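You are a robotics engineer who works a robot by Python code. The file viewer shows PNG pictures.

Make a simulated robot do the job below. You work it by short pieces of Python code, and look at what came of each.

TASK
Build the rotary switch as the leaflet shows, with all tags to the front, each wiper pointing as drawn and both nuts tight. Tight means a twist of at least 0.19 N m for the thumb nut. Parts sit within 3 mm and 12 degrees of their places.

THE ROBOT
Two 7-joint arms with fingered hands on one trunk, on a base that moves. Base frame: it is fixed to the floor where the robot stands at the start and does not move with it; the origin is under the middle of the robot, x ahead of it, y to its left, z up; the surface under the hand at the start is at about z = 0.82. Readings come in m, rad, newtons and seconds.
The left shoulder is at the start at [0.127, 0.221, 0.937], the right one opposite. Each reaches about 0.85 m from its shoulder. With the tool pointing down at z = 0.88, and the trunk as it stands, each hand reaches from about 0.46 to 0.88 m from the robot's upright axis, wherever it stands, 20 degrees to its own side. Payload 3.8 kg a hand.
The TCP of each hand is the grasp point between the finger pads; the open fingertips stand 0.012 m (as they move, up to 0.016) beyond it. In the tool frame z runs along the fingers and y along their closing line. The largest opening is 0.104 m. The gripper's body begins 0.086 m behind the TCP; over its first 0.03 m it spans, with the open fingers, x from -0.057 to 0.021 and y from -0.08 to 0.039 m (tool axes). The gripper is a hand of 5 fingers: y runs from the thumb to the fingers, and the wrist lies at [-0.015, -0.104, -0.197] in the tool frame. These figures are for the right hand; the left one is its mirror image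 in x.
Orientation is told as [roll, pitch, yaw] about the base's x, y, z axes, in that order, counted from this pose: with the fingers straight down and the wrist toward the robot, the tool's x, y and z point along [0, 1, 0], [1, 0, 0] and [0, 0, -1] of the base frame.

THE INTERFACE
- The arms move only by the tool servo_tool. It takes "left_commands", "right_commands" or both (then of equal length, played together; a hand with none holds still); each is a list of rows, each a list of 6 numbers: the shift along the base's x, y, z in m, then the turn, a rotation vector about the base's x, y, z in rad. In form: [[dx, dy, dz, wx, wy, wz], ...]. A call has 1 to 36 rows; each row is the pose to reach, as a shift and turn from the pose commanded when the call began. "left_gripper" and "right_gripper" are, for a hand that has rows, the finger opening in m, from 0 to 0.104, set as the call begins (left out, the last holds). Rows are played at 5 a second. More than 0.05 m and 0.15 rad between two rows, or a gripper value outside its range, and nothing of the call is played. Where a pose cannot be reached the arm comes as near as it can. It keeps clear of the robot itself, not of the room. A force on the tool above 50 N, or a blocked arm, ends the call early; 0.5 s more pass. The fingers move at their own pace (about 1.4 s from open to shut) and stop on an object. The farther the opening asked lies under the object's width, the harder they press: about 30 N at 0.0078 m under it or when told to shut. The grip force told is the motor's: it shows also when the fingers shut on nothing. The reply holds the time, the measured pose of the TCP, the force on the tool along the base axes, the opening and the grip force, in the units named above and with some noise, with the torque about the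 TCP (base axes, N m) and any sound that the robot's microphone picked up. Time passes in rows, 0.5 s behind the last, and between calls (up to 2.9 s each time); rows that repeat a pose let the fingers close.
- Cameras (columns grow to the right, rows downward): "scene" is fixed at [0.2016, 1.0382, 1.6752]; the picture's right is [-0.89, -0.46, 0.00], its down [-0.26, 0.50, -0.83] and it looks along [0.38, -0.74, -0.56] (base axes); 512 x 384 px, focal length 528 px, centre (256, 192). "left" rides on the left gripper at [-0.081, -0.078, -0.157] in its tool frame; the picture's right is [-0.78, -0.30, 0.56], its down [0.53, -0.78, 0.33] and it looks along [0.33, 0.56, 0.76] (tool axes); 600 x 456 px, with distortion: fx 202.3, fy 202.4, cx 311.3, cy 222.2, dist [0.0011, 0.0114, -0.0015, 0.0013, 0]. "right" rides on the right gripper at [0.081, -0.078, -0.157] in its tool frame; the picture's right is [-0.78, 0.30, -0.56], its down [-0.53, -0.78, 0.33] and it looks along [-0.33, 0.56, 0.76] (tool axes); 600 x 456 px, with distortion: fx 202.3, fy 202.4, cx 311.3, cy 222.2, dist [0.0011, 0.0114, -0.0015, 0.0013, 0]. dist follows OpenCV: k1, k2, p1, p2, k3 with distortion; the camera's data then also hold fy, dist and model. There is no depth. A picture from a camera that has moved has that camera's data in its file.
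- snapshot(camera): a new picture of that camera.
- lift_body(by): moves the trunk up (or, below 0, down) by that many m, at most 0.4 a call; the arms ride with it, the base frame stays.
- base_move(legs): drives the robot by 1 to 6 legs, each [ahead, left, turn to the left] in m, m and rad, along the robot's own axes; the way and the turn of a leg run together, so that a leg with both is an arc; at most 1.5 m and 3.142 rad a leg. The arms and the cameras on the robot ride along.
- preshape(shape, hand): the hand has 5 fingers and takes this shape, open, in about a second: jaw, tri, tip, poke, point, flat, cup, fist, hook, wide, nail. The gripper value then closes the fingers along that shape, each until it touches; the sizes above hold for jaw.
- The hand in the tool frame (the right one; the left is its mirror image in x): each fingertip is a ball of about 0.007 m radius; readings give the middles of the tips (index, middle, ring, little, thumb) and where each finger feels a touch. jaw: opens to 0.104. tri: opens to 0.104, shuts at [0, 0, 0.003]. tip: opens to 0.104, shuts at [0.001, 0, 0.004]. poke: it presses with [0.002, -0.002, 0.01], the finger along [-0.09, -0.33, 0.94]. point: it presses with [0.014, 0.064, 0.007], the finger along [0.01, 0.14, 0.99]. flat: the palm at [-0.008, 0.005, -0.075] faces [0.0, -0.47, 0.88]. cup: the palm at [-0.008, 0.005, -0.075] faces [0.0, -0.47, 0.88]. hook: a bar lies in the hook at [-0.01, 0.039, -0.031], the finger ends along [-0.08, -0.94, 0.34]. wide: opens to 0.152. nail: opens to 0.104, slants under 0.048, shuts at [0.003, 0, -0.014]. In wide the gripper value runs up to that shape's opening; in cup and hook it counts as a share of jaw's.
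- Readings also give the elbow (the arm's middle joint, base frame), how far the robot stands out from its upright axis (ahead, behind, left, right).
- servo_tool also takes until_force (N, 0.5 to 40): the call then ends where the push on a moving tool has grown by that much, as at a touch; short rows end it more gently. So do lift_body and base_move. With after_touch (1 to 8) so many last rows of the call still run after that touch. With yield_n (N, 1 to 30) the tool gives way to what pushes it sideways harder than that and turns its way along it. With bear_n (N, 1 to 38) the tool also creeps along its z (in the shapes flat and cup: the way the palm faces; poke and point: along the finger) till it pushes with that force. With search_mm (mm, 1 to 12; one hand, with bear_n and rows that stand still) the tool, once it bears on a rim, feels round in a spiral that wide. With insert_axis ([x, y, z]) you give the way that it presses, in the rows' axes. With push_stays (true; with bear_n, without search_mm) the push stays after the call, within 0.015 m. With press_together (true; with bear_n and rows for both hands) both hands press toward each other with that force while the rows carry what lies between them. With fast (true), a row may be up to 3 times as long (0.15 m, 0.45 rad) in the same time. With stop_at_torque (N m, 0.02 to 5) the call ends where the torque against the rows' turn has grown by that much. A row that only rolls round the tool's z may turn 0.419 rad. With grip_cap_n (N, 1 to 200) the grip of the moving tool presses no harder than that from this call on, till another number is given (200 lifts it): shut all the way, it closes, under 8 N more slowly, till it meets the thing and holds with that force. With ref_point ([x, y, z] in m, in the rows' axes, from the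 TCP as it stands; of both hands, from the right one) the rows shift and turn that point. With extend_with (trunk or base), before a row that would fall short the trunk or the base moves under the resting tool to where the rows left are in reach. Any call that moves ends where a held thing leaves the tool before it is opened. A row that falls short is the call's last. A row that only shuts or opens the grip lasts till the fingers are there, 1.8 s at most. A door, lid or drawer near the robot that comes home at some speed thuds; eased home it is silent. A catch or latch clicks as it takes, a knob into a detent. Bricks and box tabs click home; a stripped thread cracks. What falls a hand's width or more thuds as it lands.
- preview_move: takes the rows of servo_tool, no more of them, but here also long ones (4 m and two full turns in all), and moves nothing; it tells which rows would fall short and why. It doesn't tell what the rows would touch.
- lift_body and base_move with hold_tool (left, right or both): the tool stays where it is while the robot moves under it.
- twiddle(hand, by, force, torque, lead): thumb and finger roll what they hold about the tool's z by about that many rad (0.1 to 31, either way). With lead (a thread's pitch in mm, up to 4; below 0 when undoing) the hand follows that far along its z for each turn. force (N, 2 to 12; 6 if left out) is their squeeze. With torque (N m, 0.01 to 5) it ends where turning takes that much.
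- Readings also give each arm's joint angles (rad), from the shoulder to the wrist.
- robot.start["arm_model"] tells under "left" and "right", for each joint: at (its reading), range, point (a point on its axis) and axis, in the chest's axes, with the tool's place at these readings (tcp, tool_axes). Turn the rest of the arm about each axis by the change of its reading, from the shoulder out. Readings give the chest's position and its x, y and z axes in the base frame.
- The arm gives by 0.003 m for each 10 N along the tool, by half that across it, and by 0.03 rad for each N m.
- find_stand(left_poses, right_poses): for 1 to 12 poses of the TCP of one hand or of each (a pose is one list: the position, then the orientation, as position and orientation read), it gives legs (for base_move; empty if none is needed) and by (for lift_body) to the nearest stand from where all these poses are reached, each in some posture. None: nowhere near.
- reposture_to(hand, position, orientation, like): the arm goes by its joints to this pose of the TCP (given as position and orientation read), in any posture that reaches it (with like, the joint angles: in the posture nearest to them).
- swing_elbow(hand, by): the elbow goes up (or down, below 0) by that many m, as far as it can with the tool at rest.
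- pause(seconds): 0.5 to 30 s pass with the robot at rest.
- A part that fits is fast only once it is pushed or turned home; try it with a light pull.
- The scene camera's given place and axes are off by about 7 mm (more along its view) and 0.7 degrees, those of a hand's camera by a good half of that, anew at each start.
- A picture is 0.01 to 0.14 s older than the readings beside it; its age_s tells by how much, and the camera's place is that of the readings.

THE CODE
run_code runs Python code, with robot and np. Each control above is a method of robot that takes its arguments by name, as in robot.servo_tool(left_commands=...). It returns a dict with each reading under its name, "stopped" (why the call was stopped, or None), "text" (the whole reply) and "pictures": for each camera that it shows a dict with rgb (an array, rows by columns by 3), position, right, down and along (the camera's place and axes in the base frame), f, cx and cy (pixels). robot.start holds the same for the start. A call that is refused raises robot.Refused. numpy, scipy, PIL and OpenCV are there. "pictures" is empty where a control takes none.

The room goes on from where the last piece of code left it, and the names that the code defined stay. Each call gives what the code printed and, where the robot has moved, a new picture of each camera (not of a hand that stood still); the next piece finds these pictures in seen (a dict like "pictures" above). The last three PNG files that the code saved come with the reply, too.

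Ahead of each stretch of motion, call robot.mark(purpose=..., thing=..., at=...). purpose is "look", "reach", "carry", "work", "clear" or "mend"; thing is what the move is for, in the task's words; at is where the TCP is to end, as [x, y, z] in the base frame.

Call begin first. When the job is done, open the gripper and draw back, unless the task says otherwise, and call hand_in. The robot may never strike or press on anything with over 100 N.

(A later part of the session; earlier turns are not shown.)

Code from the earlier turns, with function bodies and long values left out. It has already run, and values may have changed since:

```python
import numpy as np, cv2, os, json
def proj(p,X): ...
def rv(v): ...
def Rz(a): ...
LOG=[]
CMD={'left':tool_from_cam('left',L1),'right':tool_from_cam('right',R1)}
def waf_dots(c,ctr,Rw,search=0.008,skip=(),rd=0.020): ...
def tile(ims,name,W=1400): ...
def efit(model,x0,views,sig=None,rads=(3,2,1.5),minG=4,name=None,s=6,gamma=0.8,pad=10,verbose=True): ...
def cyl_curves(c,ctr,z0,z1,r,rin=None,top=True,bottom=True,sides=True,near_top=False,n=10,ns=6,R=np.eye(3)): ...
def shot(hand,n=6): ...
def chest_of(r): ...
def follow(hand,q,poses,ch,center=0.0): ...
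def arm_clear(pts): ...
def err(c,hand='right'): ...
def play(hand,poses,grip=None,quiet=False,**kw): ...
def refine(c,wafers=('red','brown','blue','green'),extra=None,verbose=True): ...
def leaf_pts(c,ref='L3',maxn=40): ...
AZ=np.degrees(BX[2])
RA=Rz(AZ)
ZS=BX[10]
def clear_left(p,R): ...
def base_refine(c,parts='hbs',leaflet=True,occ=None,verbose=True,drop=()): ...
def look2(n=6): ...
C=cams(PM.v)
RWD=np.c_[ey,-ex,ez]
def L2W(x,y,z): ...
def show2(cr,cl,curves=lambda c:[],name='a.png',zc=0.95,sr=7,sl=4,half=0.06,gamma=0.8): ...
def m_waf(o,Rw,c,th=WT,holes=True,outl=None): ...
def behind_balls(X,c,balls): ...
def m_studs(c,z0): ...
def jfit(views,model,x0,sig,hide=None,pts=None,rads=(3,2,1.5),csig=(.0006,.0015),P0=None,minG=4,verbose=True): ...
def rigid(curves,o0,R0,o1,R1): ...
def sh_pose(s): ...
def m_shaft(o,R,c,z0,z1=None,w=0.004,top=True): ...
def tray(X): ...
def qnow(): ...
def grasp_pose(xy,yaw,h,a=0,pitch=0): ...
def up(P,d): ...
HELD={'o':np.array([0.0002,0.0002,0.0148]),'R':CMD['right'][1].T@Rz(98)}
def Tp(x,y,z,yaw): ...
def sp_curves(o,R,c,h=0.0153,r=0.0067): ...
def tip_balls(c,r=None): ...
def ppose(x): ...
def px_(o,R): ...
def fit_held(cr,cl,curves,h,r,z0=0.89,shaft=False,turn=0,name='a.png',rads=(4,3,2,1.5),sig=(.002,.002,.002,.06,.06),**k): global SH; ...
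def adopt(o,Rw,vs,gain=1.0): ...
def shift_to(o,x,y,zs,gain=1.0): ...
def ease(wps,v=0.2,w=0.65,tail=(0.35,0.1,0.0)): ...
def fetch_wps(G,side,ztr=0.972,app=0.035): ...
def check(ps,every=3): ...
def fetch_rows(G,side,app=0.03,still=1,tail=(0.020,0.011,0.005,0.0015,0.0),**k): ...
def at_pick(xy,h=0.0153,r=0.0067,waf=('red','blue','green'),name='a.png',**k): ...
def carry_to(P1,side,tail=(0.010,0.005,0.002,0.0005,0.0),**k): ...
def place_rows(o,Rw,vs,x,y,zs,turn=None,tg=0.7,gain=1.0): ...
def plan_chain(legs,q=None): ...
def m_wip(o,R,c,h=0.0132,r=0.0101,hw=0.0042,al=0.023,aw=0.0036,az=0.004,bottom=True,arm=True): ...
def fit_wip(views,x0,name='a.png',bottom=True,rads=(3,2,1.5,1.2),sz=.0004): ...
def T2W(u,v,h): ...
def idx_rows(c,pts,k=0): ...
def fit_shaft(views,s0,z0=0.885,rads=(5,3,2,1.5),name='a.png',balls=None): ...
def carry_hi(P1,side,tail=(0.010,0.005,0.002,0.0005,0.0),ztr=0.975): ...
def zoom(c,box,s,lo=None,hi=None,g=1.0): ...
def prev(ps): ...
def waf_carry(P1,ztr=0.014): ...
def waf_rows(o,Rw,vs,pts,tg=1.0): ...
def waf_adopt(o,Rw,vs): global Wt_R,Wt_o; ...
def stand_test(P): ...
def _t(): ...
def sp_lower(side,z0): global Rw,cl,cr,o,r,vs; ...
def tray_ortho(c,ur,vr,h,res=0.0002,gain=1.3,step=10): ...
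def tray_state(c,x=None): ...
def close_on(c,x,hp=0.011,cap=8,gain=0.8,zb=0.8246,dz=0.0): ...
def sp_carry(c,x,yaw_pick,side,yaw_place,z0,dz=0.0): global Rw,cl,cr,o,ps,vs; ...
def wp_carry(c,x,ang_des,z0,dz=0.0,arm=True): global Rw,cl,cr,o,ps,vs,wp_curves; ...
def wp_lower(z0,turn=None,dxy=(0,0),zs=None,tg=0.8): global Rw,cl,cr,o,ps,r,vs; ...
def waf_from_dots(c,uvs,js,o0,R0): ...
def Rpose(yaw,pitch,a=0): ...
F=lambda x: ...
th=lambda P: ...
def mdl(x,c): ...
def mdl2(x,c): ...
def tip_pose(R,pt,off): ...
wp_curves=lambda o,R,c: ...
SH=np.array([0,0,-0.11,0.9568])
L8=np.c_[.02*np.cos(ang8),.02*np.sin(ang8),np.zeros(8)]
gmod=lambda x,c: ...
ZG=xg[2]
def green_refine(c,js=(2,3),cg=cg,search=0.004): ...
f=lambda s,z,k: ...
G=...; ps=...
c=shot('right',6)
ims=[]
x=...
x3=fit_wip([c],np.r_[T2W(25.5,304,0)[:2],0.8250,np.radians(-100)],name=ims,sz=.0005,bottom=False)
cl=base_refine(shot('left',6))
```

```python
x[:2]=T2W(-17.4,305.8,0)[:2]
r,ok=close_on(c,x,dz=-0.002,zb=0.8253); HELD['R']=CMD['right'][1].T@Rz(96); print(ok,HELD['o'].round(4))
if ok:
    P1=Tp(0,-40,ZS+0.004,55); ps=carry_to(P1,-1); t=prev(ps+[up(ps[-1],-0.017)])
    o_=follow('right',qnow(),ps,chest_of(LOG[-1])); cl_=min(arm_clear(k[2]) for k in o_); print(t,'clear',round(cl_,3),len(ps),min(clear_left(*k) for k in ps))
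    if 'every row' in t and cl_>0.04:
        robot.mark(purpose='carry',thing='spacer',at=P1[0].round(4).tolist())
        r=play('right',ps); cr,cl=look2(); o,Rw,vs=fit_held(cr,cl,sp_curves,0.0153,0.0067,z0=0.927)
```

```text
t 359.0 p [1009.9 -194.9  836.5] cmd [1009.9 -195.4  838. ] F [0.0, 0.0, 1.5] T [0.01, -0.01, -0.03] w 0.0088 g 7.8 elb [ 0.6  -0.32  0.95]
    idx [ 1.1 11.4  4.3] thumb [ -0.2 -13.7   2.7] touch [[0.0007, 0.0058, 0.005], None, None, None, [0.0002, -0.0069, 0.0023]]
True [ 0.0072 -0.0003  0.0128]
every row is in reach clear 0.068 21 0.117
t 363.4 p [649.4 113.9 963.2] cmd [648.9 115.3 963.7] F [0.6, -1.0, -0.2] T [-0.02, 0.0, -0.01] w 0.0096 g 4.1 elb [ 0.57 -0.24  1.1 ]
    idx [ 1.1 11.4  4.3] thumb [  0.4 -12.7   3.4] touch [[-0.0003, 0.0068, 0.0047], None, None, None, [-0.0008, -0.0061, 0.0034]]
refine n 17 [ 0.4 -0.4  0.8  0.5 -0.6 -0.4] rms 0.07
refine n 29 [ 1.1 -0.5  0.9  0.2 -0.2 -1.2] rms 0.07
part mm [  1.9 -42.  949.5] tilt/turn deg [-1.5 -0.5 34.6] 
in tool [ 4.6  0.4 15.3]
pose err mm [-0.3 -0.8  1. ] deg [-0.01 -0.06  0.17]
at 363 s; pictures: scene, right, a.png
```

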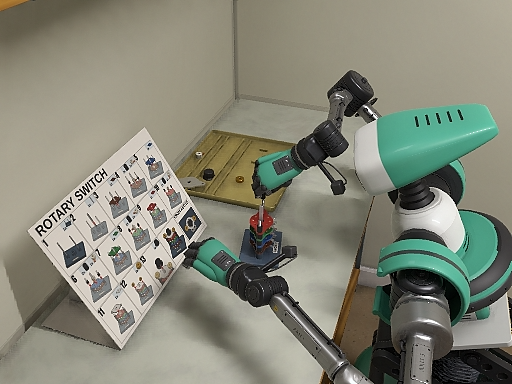

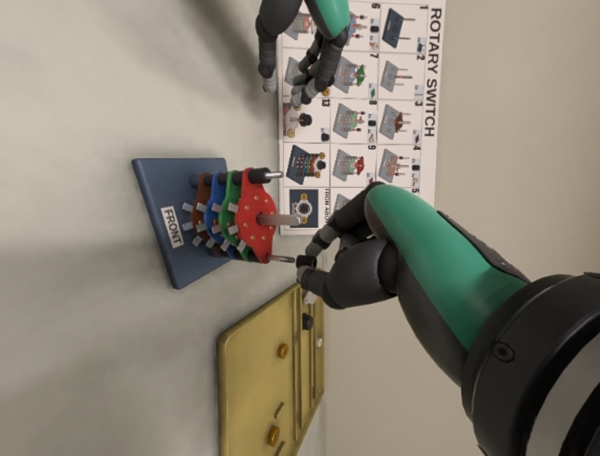

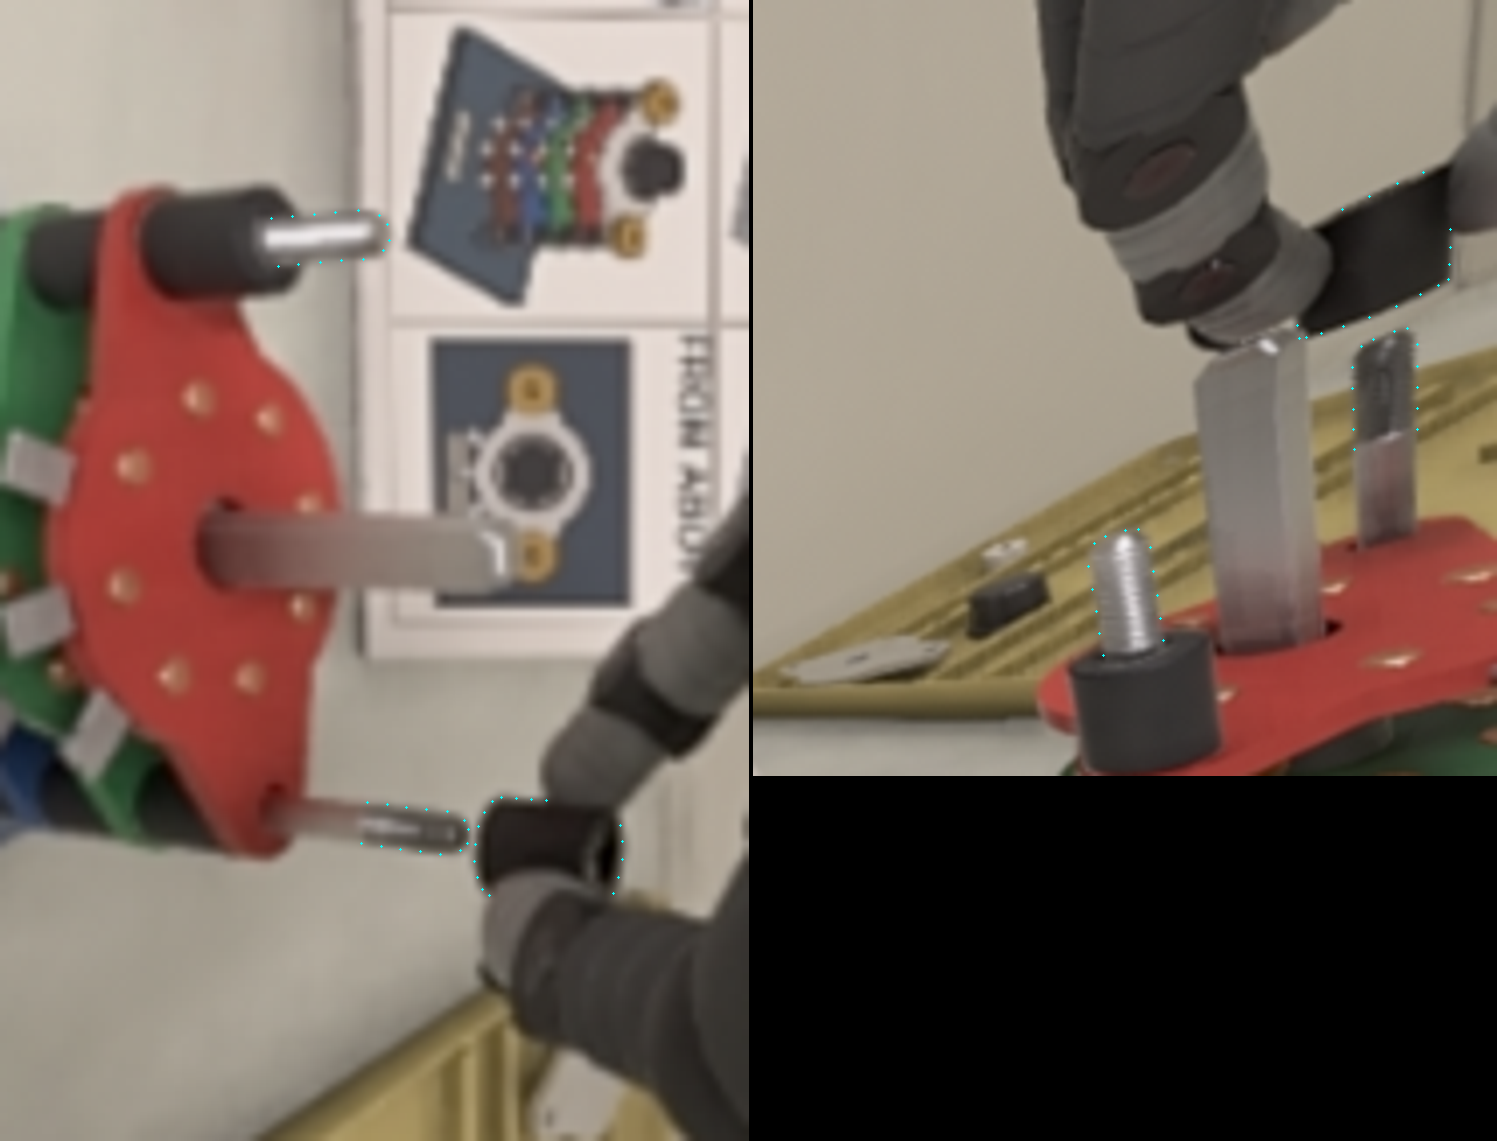

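```python
z=o[2]; ps=place_rows(o,Rw,vs,0,-40,[z-0.0003,z-0.0012,0.4*z+0.6*ZS,ZS+0.0002,ZS-0.0015,ZS-0.004,ZS-0.007,ZS-0.009],tg=0.5)
robot.mark(purpose='carry',thing='spacer',at=ps[-1][0].round(4).tolist())
p,R=vs[0]['tool']; HELD['o']=R.T@(o-p); HELD['R']=R.T@Rw
r=play('right',ps,until_force=2.2)
cr,cl=look2(); o,Rw,vs=fit_held(cr,cl,sp_curves,0.0153,0.0067,z0=0.927)
```

```text
t 365.3 p [647.4 115.6 949.5] cmd [646.5 116.5 950.3] F [0.0, -0.1, -0.6] T [0.0, -0.03, -0.03] w 0.0096 g 3.7 elb [ 0.57 -0.23  1.09]
    idx [ 1.1 11.4  4.3] thumb [  0.4 -12.7   3.4] touch [[-0.0002, 0.0068, 0.0059], None, None, None, [0.0002, -0.006, 0.0028]]
refine n 18 [ 0.5  0.3 -0.3  0.   0.8 -0.2] rms 0.09
refine n 29 [ 1.3 -0.6  0.7  0.2 -0.2 -1.4] rms 0.07
part mm [ -0.2 -39.6 937. ] tilt/turn deg [-3.6 -0.4 34.6] 
in tool [ 4.4  0.1 15.1]
pose err mm [-0.5 -0.2  1.5] deg [ 0.01 -0.02  0.15]
at 365 s; pictures: scene, right, a.png
```

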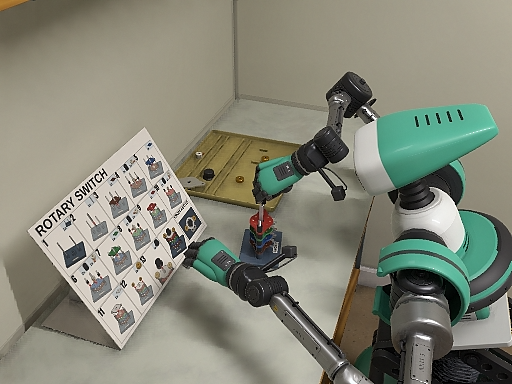

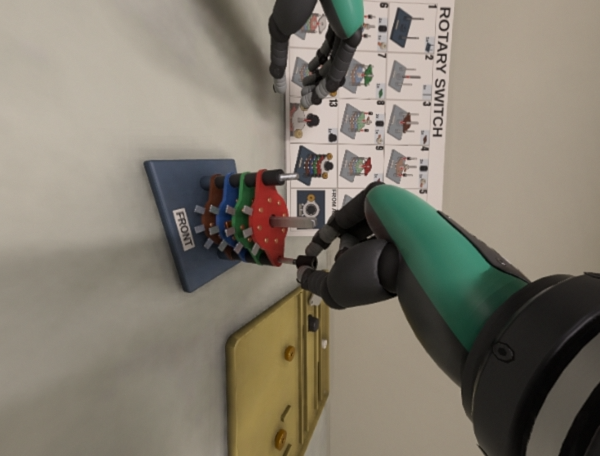

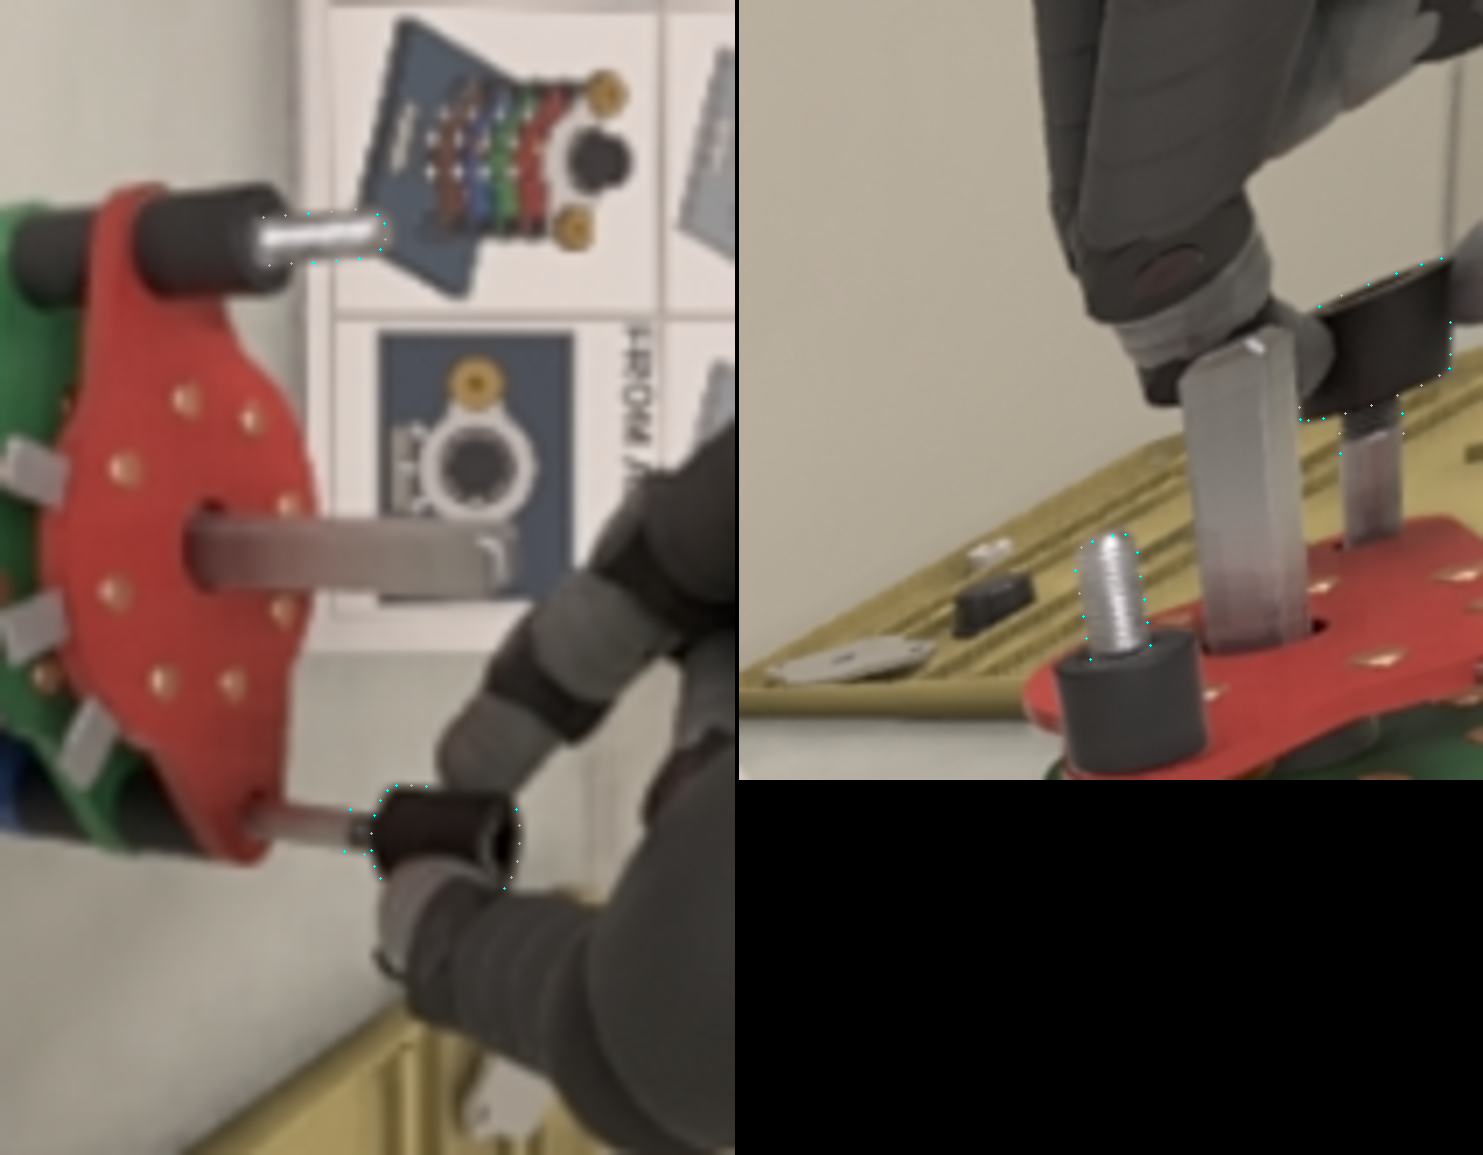

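```python
for a in (-30,-33,-35):
    G=grasp_pose(T2W(25.3,304.2,0)[:2],99,0.0118,a=a); ps=fetch_rows(G,-1); t=prev(ps+[up(G,-0.004)])
    o_=follow('right',qnow(),ps,chest_of(LOG[-1])); print(a,t[:60],o_[-1][0].round(2),round(min(arm_clear(k[2]) for k in o_),3))
    if 'every row' in t and o_[-1][0][3]>0.42: break
robot.mark(purpose='reach',thing='wiper',at=G[0].round(4).tolist())
r=play('right',ps,grip=0.025,grip_cap_n=8)
c=shot('right',8); err(c); ims=[]
x3=fit_wip([c],np.r_[T2W(25.5,304,0)[:2],0.8252,np.radians(-100)],name=ims,sz=.0005,bottom=False); tray_state(c,x3)
ims.append(zoom(c,(250,210,370,350),6,g=0.8))
cl=base_refine(shot('left',6)); ims.append(zoom(cl,(430,100,600,330),4)); tile(ims,'a.png',W=1900)
```

```text
-30 every row is in reach [ 2.09  0.55 -1.28  0.49  2.   -1.35 -1.8 ] 0.069
t 371.1 p [1003.  -153.7  839.4] cmd [1002.8 -153.   840.1] F [0.5, -0.3, -0.1] T [-0.02, -0.02, -0.02] w 0.0243 g 0.0 elb [ 0.61 -0.28  0.95]
    idx [-0.5 19.8  3.5] thumb [  0.2 -20.8   3.5] touch None
pose err mm [ 0.2 -0.5  1.1] deg [-0.18 -0.1  -0.18]
wiper [1004.4 -154.5  825.3] -89.6
idx [ 44.9 305. ] h 14.0; thumb [  4.3 305. ] h 13.8; part [ 23.9 304.3]
refine n 29 [ 1.1 -0.5  0.8  0.1 -0.2 -1.2] rms 0.07
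at 371 s; pictures: scene, right, a.png
```

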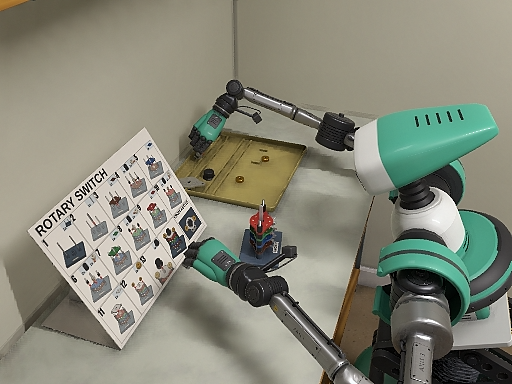

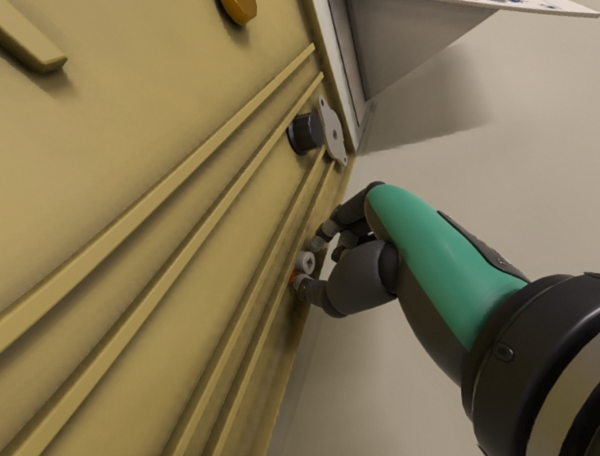

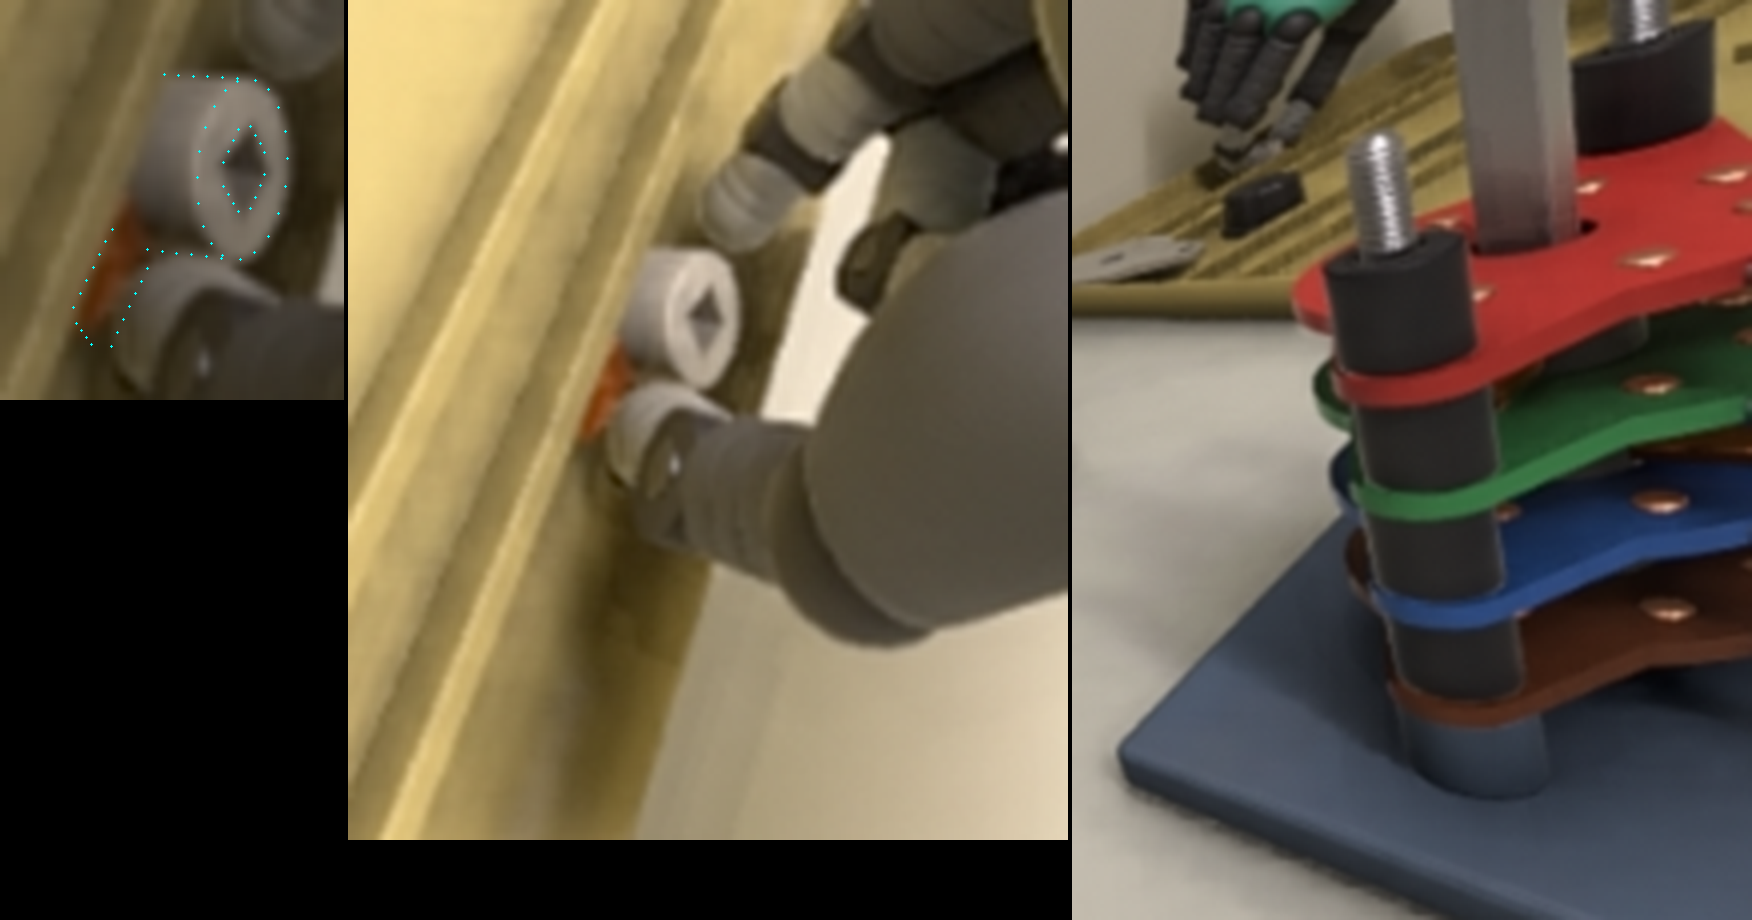

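```python
x3[3]=np.radians(-99); 
r,ok=close_on(c,x3,dz=-0.0018,zb=0.8252); HELD['R']=CMD['right'][1].T@rv([0,0,x3[3]]); print(ok,HELD['o'].round(4))
if ok:
    P1=Tp(0,0,SH[3]+0.005,AZ+180-4); ps=carry_to(P1,0,ztr=0.975); t=prev(ps+[up(ps[-1],-0.017)])
    o_=follow('right',qnow(),ps,chest_of(LOG[-1])); cl_=min(arm_clear(k[2]) for k in o_); lf=min(clear_left(*k) for k in ps+[up(ps[-1],-0.017)]); print(t,'clear',round(cl_,3),len(ps),'left',lf)
    if 'every row' in t and cl_>0.04 and lf>0.02:
        robot.mark(purpose='carry',thing='wiper',at=P1[0].round(4).tolist())
        r=play('right',ps); cr,cl=look2()
        o,Rw,vs=fit_held(cr,cl,wp_curves,0.0132,0.0101,shaft=True,turn=0.12,z0=0.927,minG=2.5)
```

```text
t 372.0 p [1003.  -154.6  838.6] cmd [1002.8 -153.7  838.3] F [0.3, 0.0, 0.2] T [0.0, -0.04, 0.0] w 0.0174 g 8.4 elb [ 0.61 -0.28  0.95]
    idx [-0.1 14.3  3.8] thumb [  0.1 -15.9   3. ] touch [[0.0004, 0.0101, 0.005], None, None, None, [-0.0012, -0.0113, 0.003]]
True [ 0.0061 -0.0003  0.013 ]
every row is in reach clear 0.071 21 left 0.045
t 376.4 p [636.  151.8 977. ] cmd [635.4 152.8 976.1] F [0.4, 0.3, 0.2] T [-0.02, 0.01, 0.03] w 0.0155 g 3.6 elb [ 0.55 -0.16  1.12]
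    idx [-0.2 14.2  4.5] thumb [  0.2 -16.2   3.2] touch [[-0.0015, 0.0102, 0.005], None, None, None, [-0.0021, -0.0106, 0.0038]]
refine n 18 [-0.  -1.  -0.9 -0.5  0.8 -1. ] rms 0.06
refine n 29 [ 1.2 -0.7  0.9  0.3 -0.3 -1.4] rms 0.06
part mm [ -0.1   0.8 961.8] tilt/turn deg [  1.5   0.5 173.2] shaft top [-0.8  4.5] turn -6.0 z 0.9571
in tool [ 5.1 -1.7 12.8]
pose err mm [ 0.8  1.2 -0.6] deg [-0.05 -0.19  0.17]
at 376 s; pictures: scene, right, a.png
```

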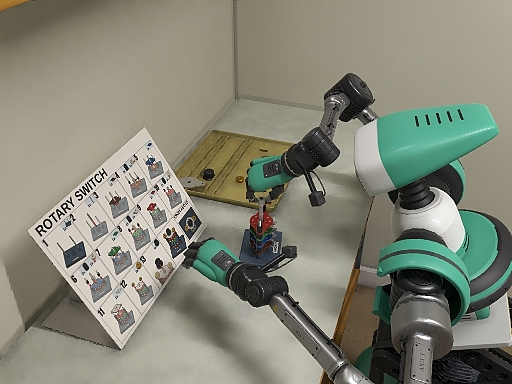

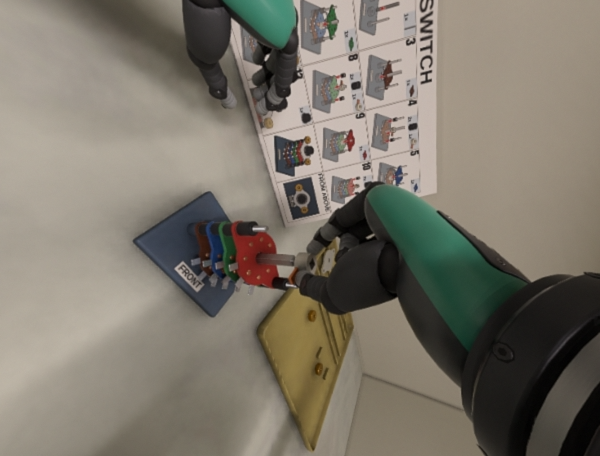

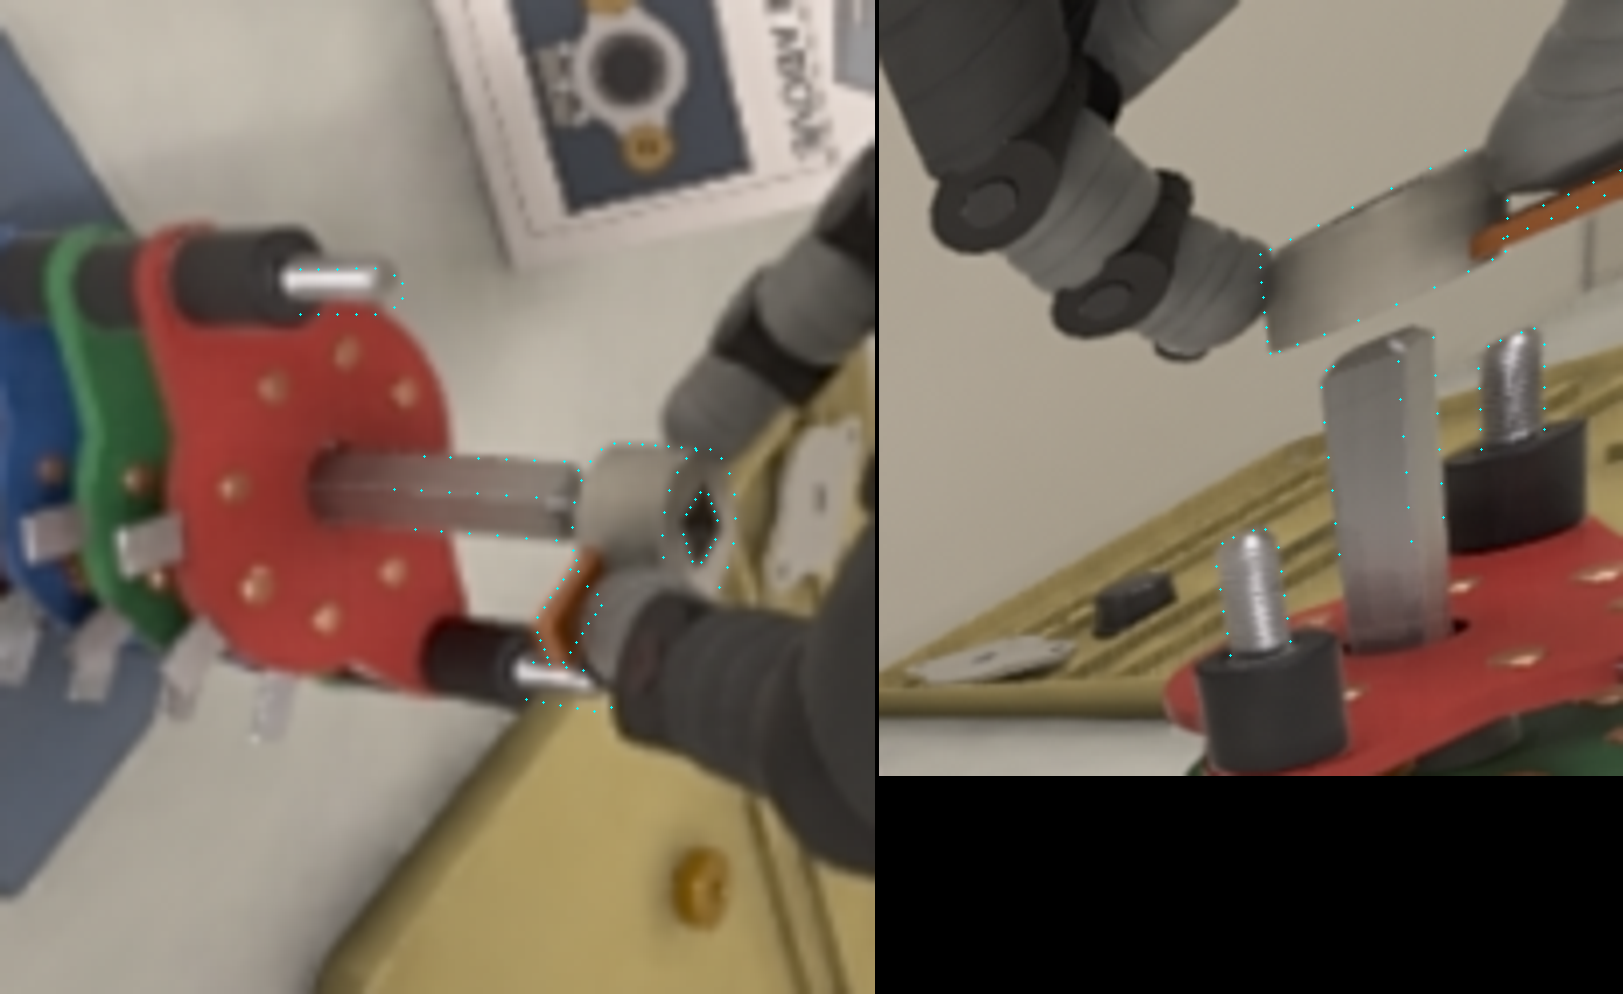

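```python
SH=np.array([0,0,-0.11,0.9568])
og0=L2W(0,0,ZG+0.018); keep=[]
for q in m_waf(og0,RWD,cl,holes=False):
    uv=proj(cl,q); l_=(q-og0)@RA*1000; m=(uv[:,0]<592)&(l_[:,1]>8)&((q[:,2]<og0[2]-0.001)|(l_[:,0]>20))
    if m.sum()>=2: keep.append(q[m]-og0)
xr_=efit(lambda x,c:[q+L2W(x[0]*1000,x[1]*1000,x[2]) for q in keep],[0,0,og0[2]],[cl],[.0003,.0003,.002],rads=(3,2,1.5))
ZR=xr_[2]; cR=L2W(xr_[0]*1000,xr_[1]*1000,ZR+0.0006)
def red_refine(c,js=range(8),tol=0.8):
    d=waf_dots(c,cR,RWD,search=0.003); js=[j for j in js if j in d]; e=np.array([d[j]-proj(c,cR+RWD@L8[j]) for j in js]); med=np.median(e,0)
    ok=np.linalg.norm(e-med,axis=1)<tol; print('red dots',[j for j,k in zip(js,ok) if k],'shift',med.round(2))
    X,U,K=leaf_pts(c); X=list(X)+[cR+RWD@L8[j] for j,k in zip(js,ok) if k]; U=list(U)+[d[j] for j,k in zip(js,ok) if k]
    return refine(c,(),extra=(X,U))
cr2=red_refine(cr)
def fit_free(cr,cl,curves,h,r,turn=0.1,name='a.png',rads=(4,3,2,1.5),sig=(.0015,.0015,.0015,.05,.05),balls=None,minG=2.5):
    p,R=cr['tool']; x0=px_(p+R@HELD['o'],R@HELD['R']); balls=tip_balls(cr) if balls is None else balls
    model=lambda x,c,xr,_:[('w',q) for q in rigid(curves(*ppose(xr),c),*ppose(xr),*ppose(x))]
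    def hide(x,c,tag,cv_): return behind_balls(cv_,c,[(b,rr) for b,rr in balls if np.linalg.norm(b-c['position'])<np.linalg.norm(ppose(x)[0]+ppose(x)[1][:,2]*h*.7-c['position'])+0.003])
    x,vs=jfit([cr,cl],model,x0,list(sig)+[turn],hide=hide,rads=rads,verbose=False,csig=(.0001,.0002),minG=minG); o,Rw=ppose(x)
    print('part mm',(x[:3]*1000).round(1),'tilt/turn deg',np.degrees(x[3:6]).round(1))
    show2(*vs,lambda c:[q[~hide(x,c,t,q)] for t,q in model(x,c,x,c) if (~hide(x,c,t,q)).any()]+m_studs(c,0.935)+m_shaft(*sh_pose(SH),c,0.935),name=name,sr=8,sl=5)
    p,R=vs[0]['tool']; print('in tool',(R.T@(o-p)*1000).round(1)); err(vs[0]); return o,Rw,vs
o,Rw,vs=fit_free(cr2,cl,wp_curves,0.0132,0.0101)
```

```text
[ -0.3  -0.  911.4] +- [0.1 0.3 0.2] rms 0.27
red dots [2, 3, 4, 6, 7] shift [ 0.84 -0.47]
refine n 23 [-1.  -1.2 -1.  -0.1 -0.  -0.9] rms 0.15
part mm [  1.   -3.2 961.2] tilt/turn deg [  0.3  -2.  175.1]
in tool [ 3.3  0.4 15.9]
pose err mm [-0.3 -0.8  0.6] deg [-0.04 -0.23  0.18]
at 376 s; pictures: a.png
```

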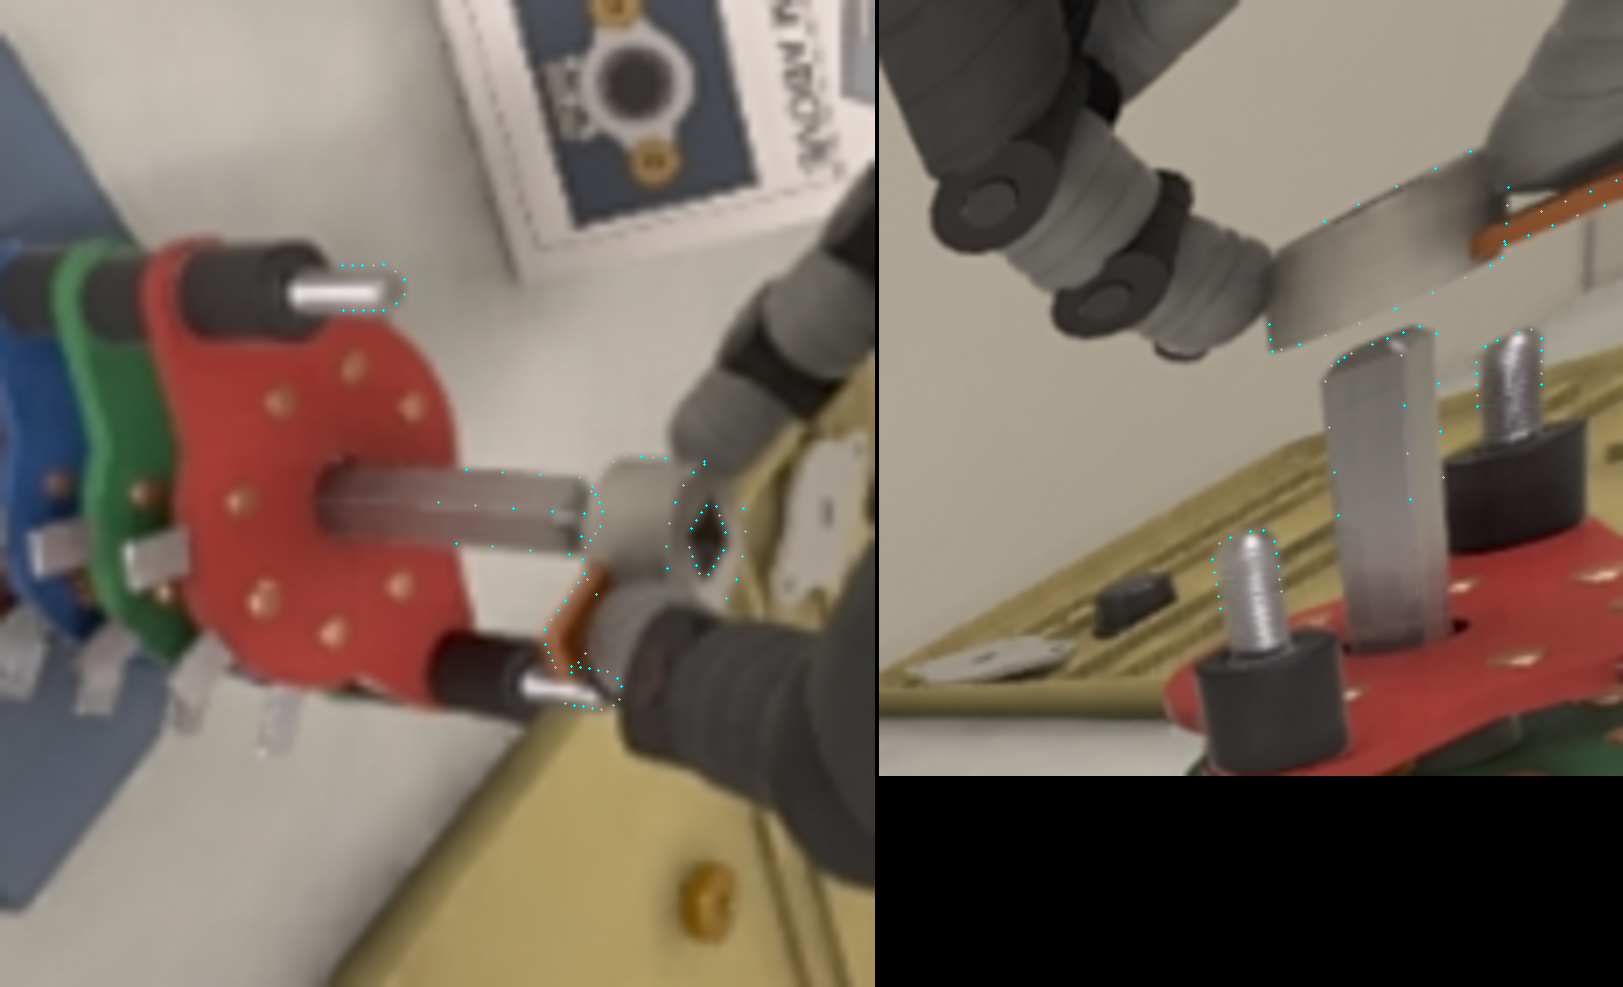

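```python
o=L2W(0.7,-2.7,o[2]); zt=SH[3]; z=o[2]
ps=place_rows(o,Rw,vs,0,0.3,[z-0.0003,z-0.0012,0.4*z+0.6*zt,zt+0.0005,zt-0.0005,zt-0.002,zt-0.005,zt-0.008,zt-0.012],tg=0.4)
robot.mark(purpose='carry',thing='wiper',at=ps[-1][0].round(4).tolist())
p,R=vs[0]['tool']; HELD['o']=R.T@(o-p); HELD['R']=R.T@Rw
r=play('right',ps,until_force=2.0)
cr=red_refine(shot('right',6)); cl=base_refine(shot('left',6)); o,Rw,vs=fit_free(cr,cl,wp_curves,0.0132,0.0101,turn=0.05,rads=(3,2,1.5))
```

```text
t 378.6 p [633.2 154.7 959.7] cmd [633.7 155.4 959.7] F [-0.5, 0.2, 0.0] T [0.01, -0.04, 0.04] w 0.0155 g 3.4 elb [ 0.56 -0.16  1.11]
    idx [-0.2 14.2  4.5] thumb [  0.2 -16.2   3.2] touch [[-0.0013, 0.0098, 0.0051], None, None, None, [-0.0009, -0.0117, 0.0048]]
red dots [0, 1, 3, 4, 6, 7] shift [ 1.05 -1.71]
refine n 25 [-1.3 -1.2 -0.2  0.4 -1.  -0.2] rms 0.19
refine n 29 [ 1.2 -0.6  0.8  0.2 -0.2 -1.3] rms 0.07
part mm [ -0.2   0.6 944.5] tilt/turn deg [  1.1  -1.8 176.7]
in tool [ 3.1  0.4 16.5]
pose err mm [-1.3  0.2  0.7] deg [-0.07 -0.19  0.18]
at 379 s; pictures: scene, right, a.png
```

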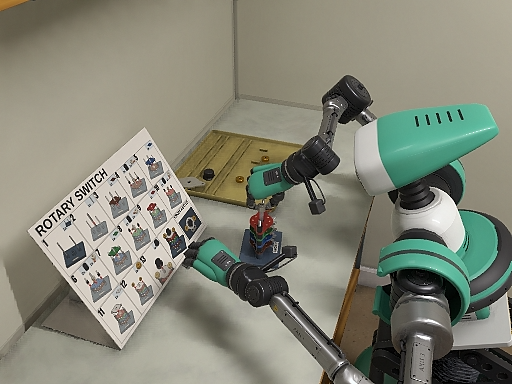

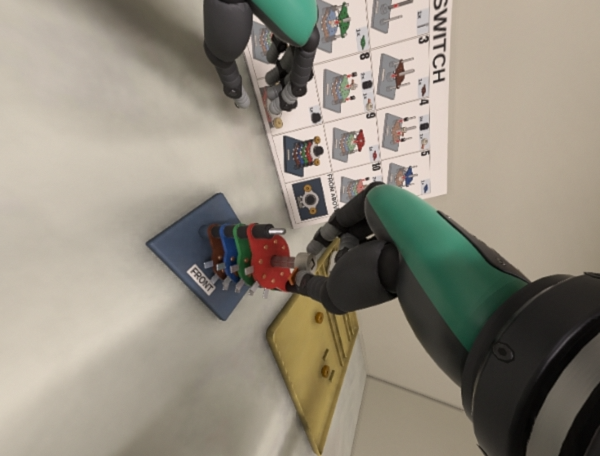

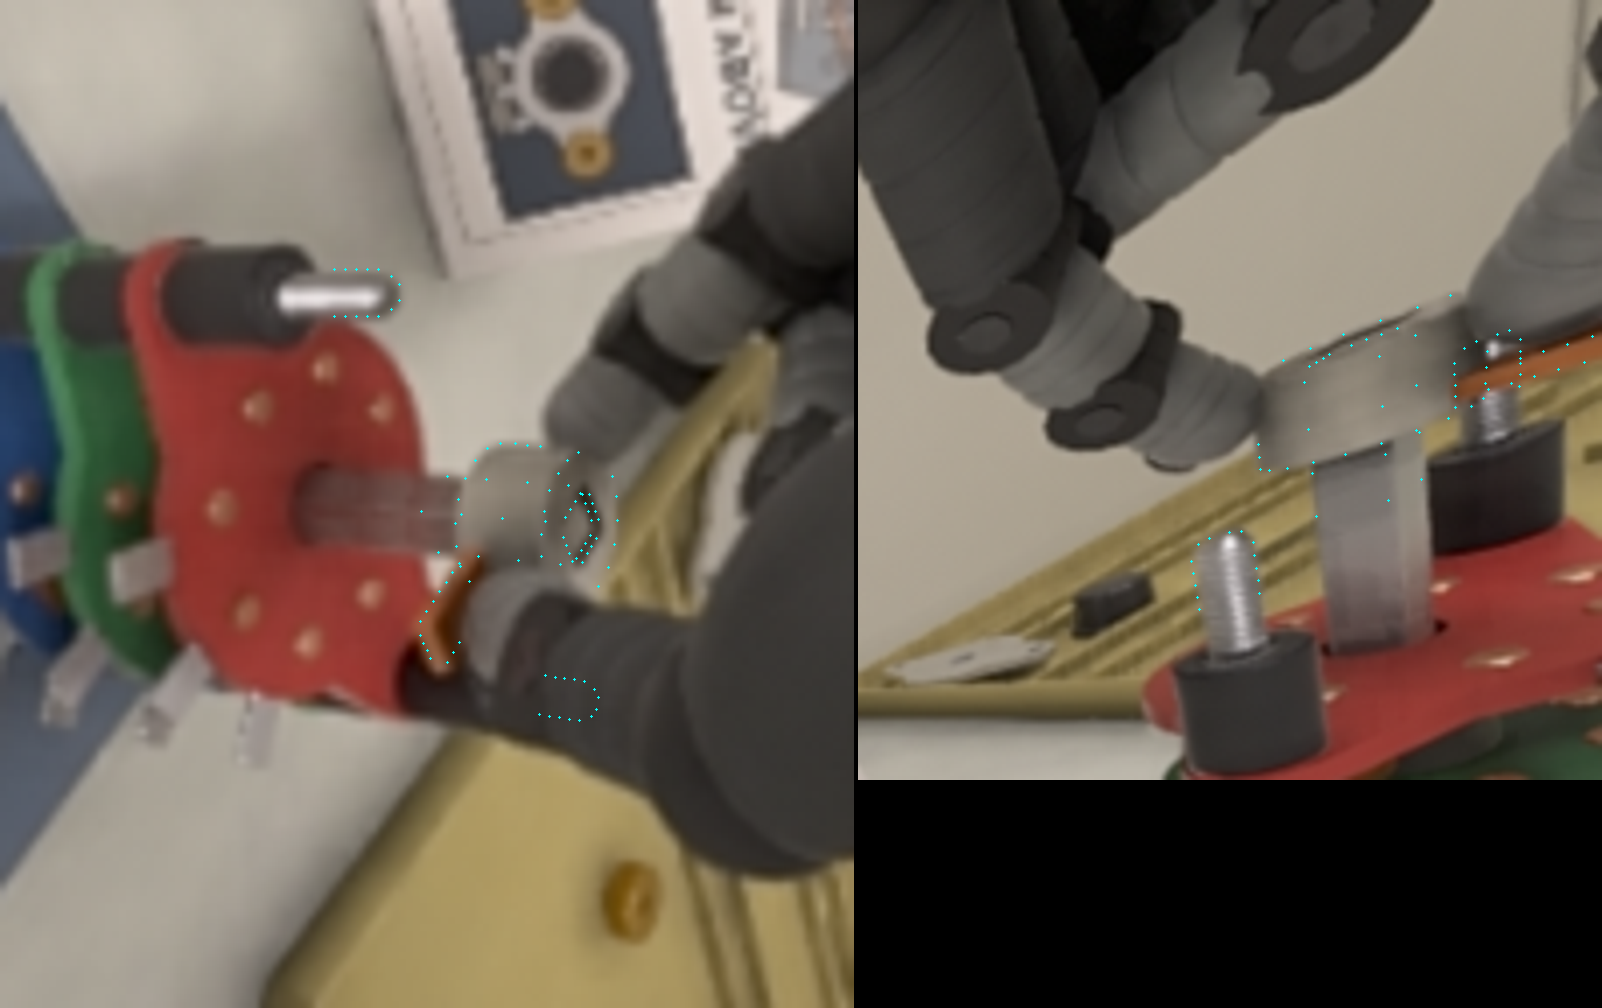

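```python
ims=[]
for k in ('Rg','R22','Rd0','Rd','R21','R5','R3'):
    cc=C[k]; X=T2W(181,268,11); uv=proj(cc,X); d=cc['position']-X; print(k,uv.round(0),'dist',np.linalg.norm(d).round(3),'elev',np.degrees(np.arctan2(d[2],np.hypot(*d[:2]))).round(0))
    if 10<uv[0]<590 and 10<uv[1]<446: ims.append(tray_ortho(cc,(130,235),(200,335),11))
tile(ims,'a.png',W=1650)
```

```text
Rg [305. 181.] dist 0.195 elev 32.0
R22 [141. 132.] dist 0.194 elev 52.0
Rd0 [333. 304.] dist 0.264 elev 50.0
Rd [354. 302.] dist 0.236 elev 44.0
R21 [328.  79.] dist 0.326 elev 18.0
R5 [207. 110.] dist 0.491 elev 23.0
R3 [214.  24.] dist 0.396 elev 34.0
at 379 s; pictures: none, as the robot has not moved
```

```python
ims=[tray_ortho(C[k],(130,235),(200,335),11,res=0.00018) for k in ('Rg','R22','Rd0')]
tile(ims,'plate.png',W=1800)
```

```text
at 379 s; pictures: plate.png
```

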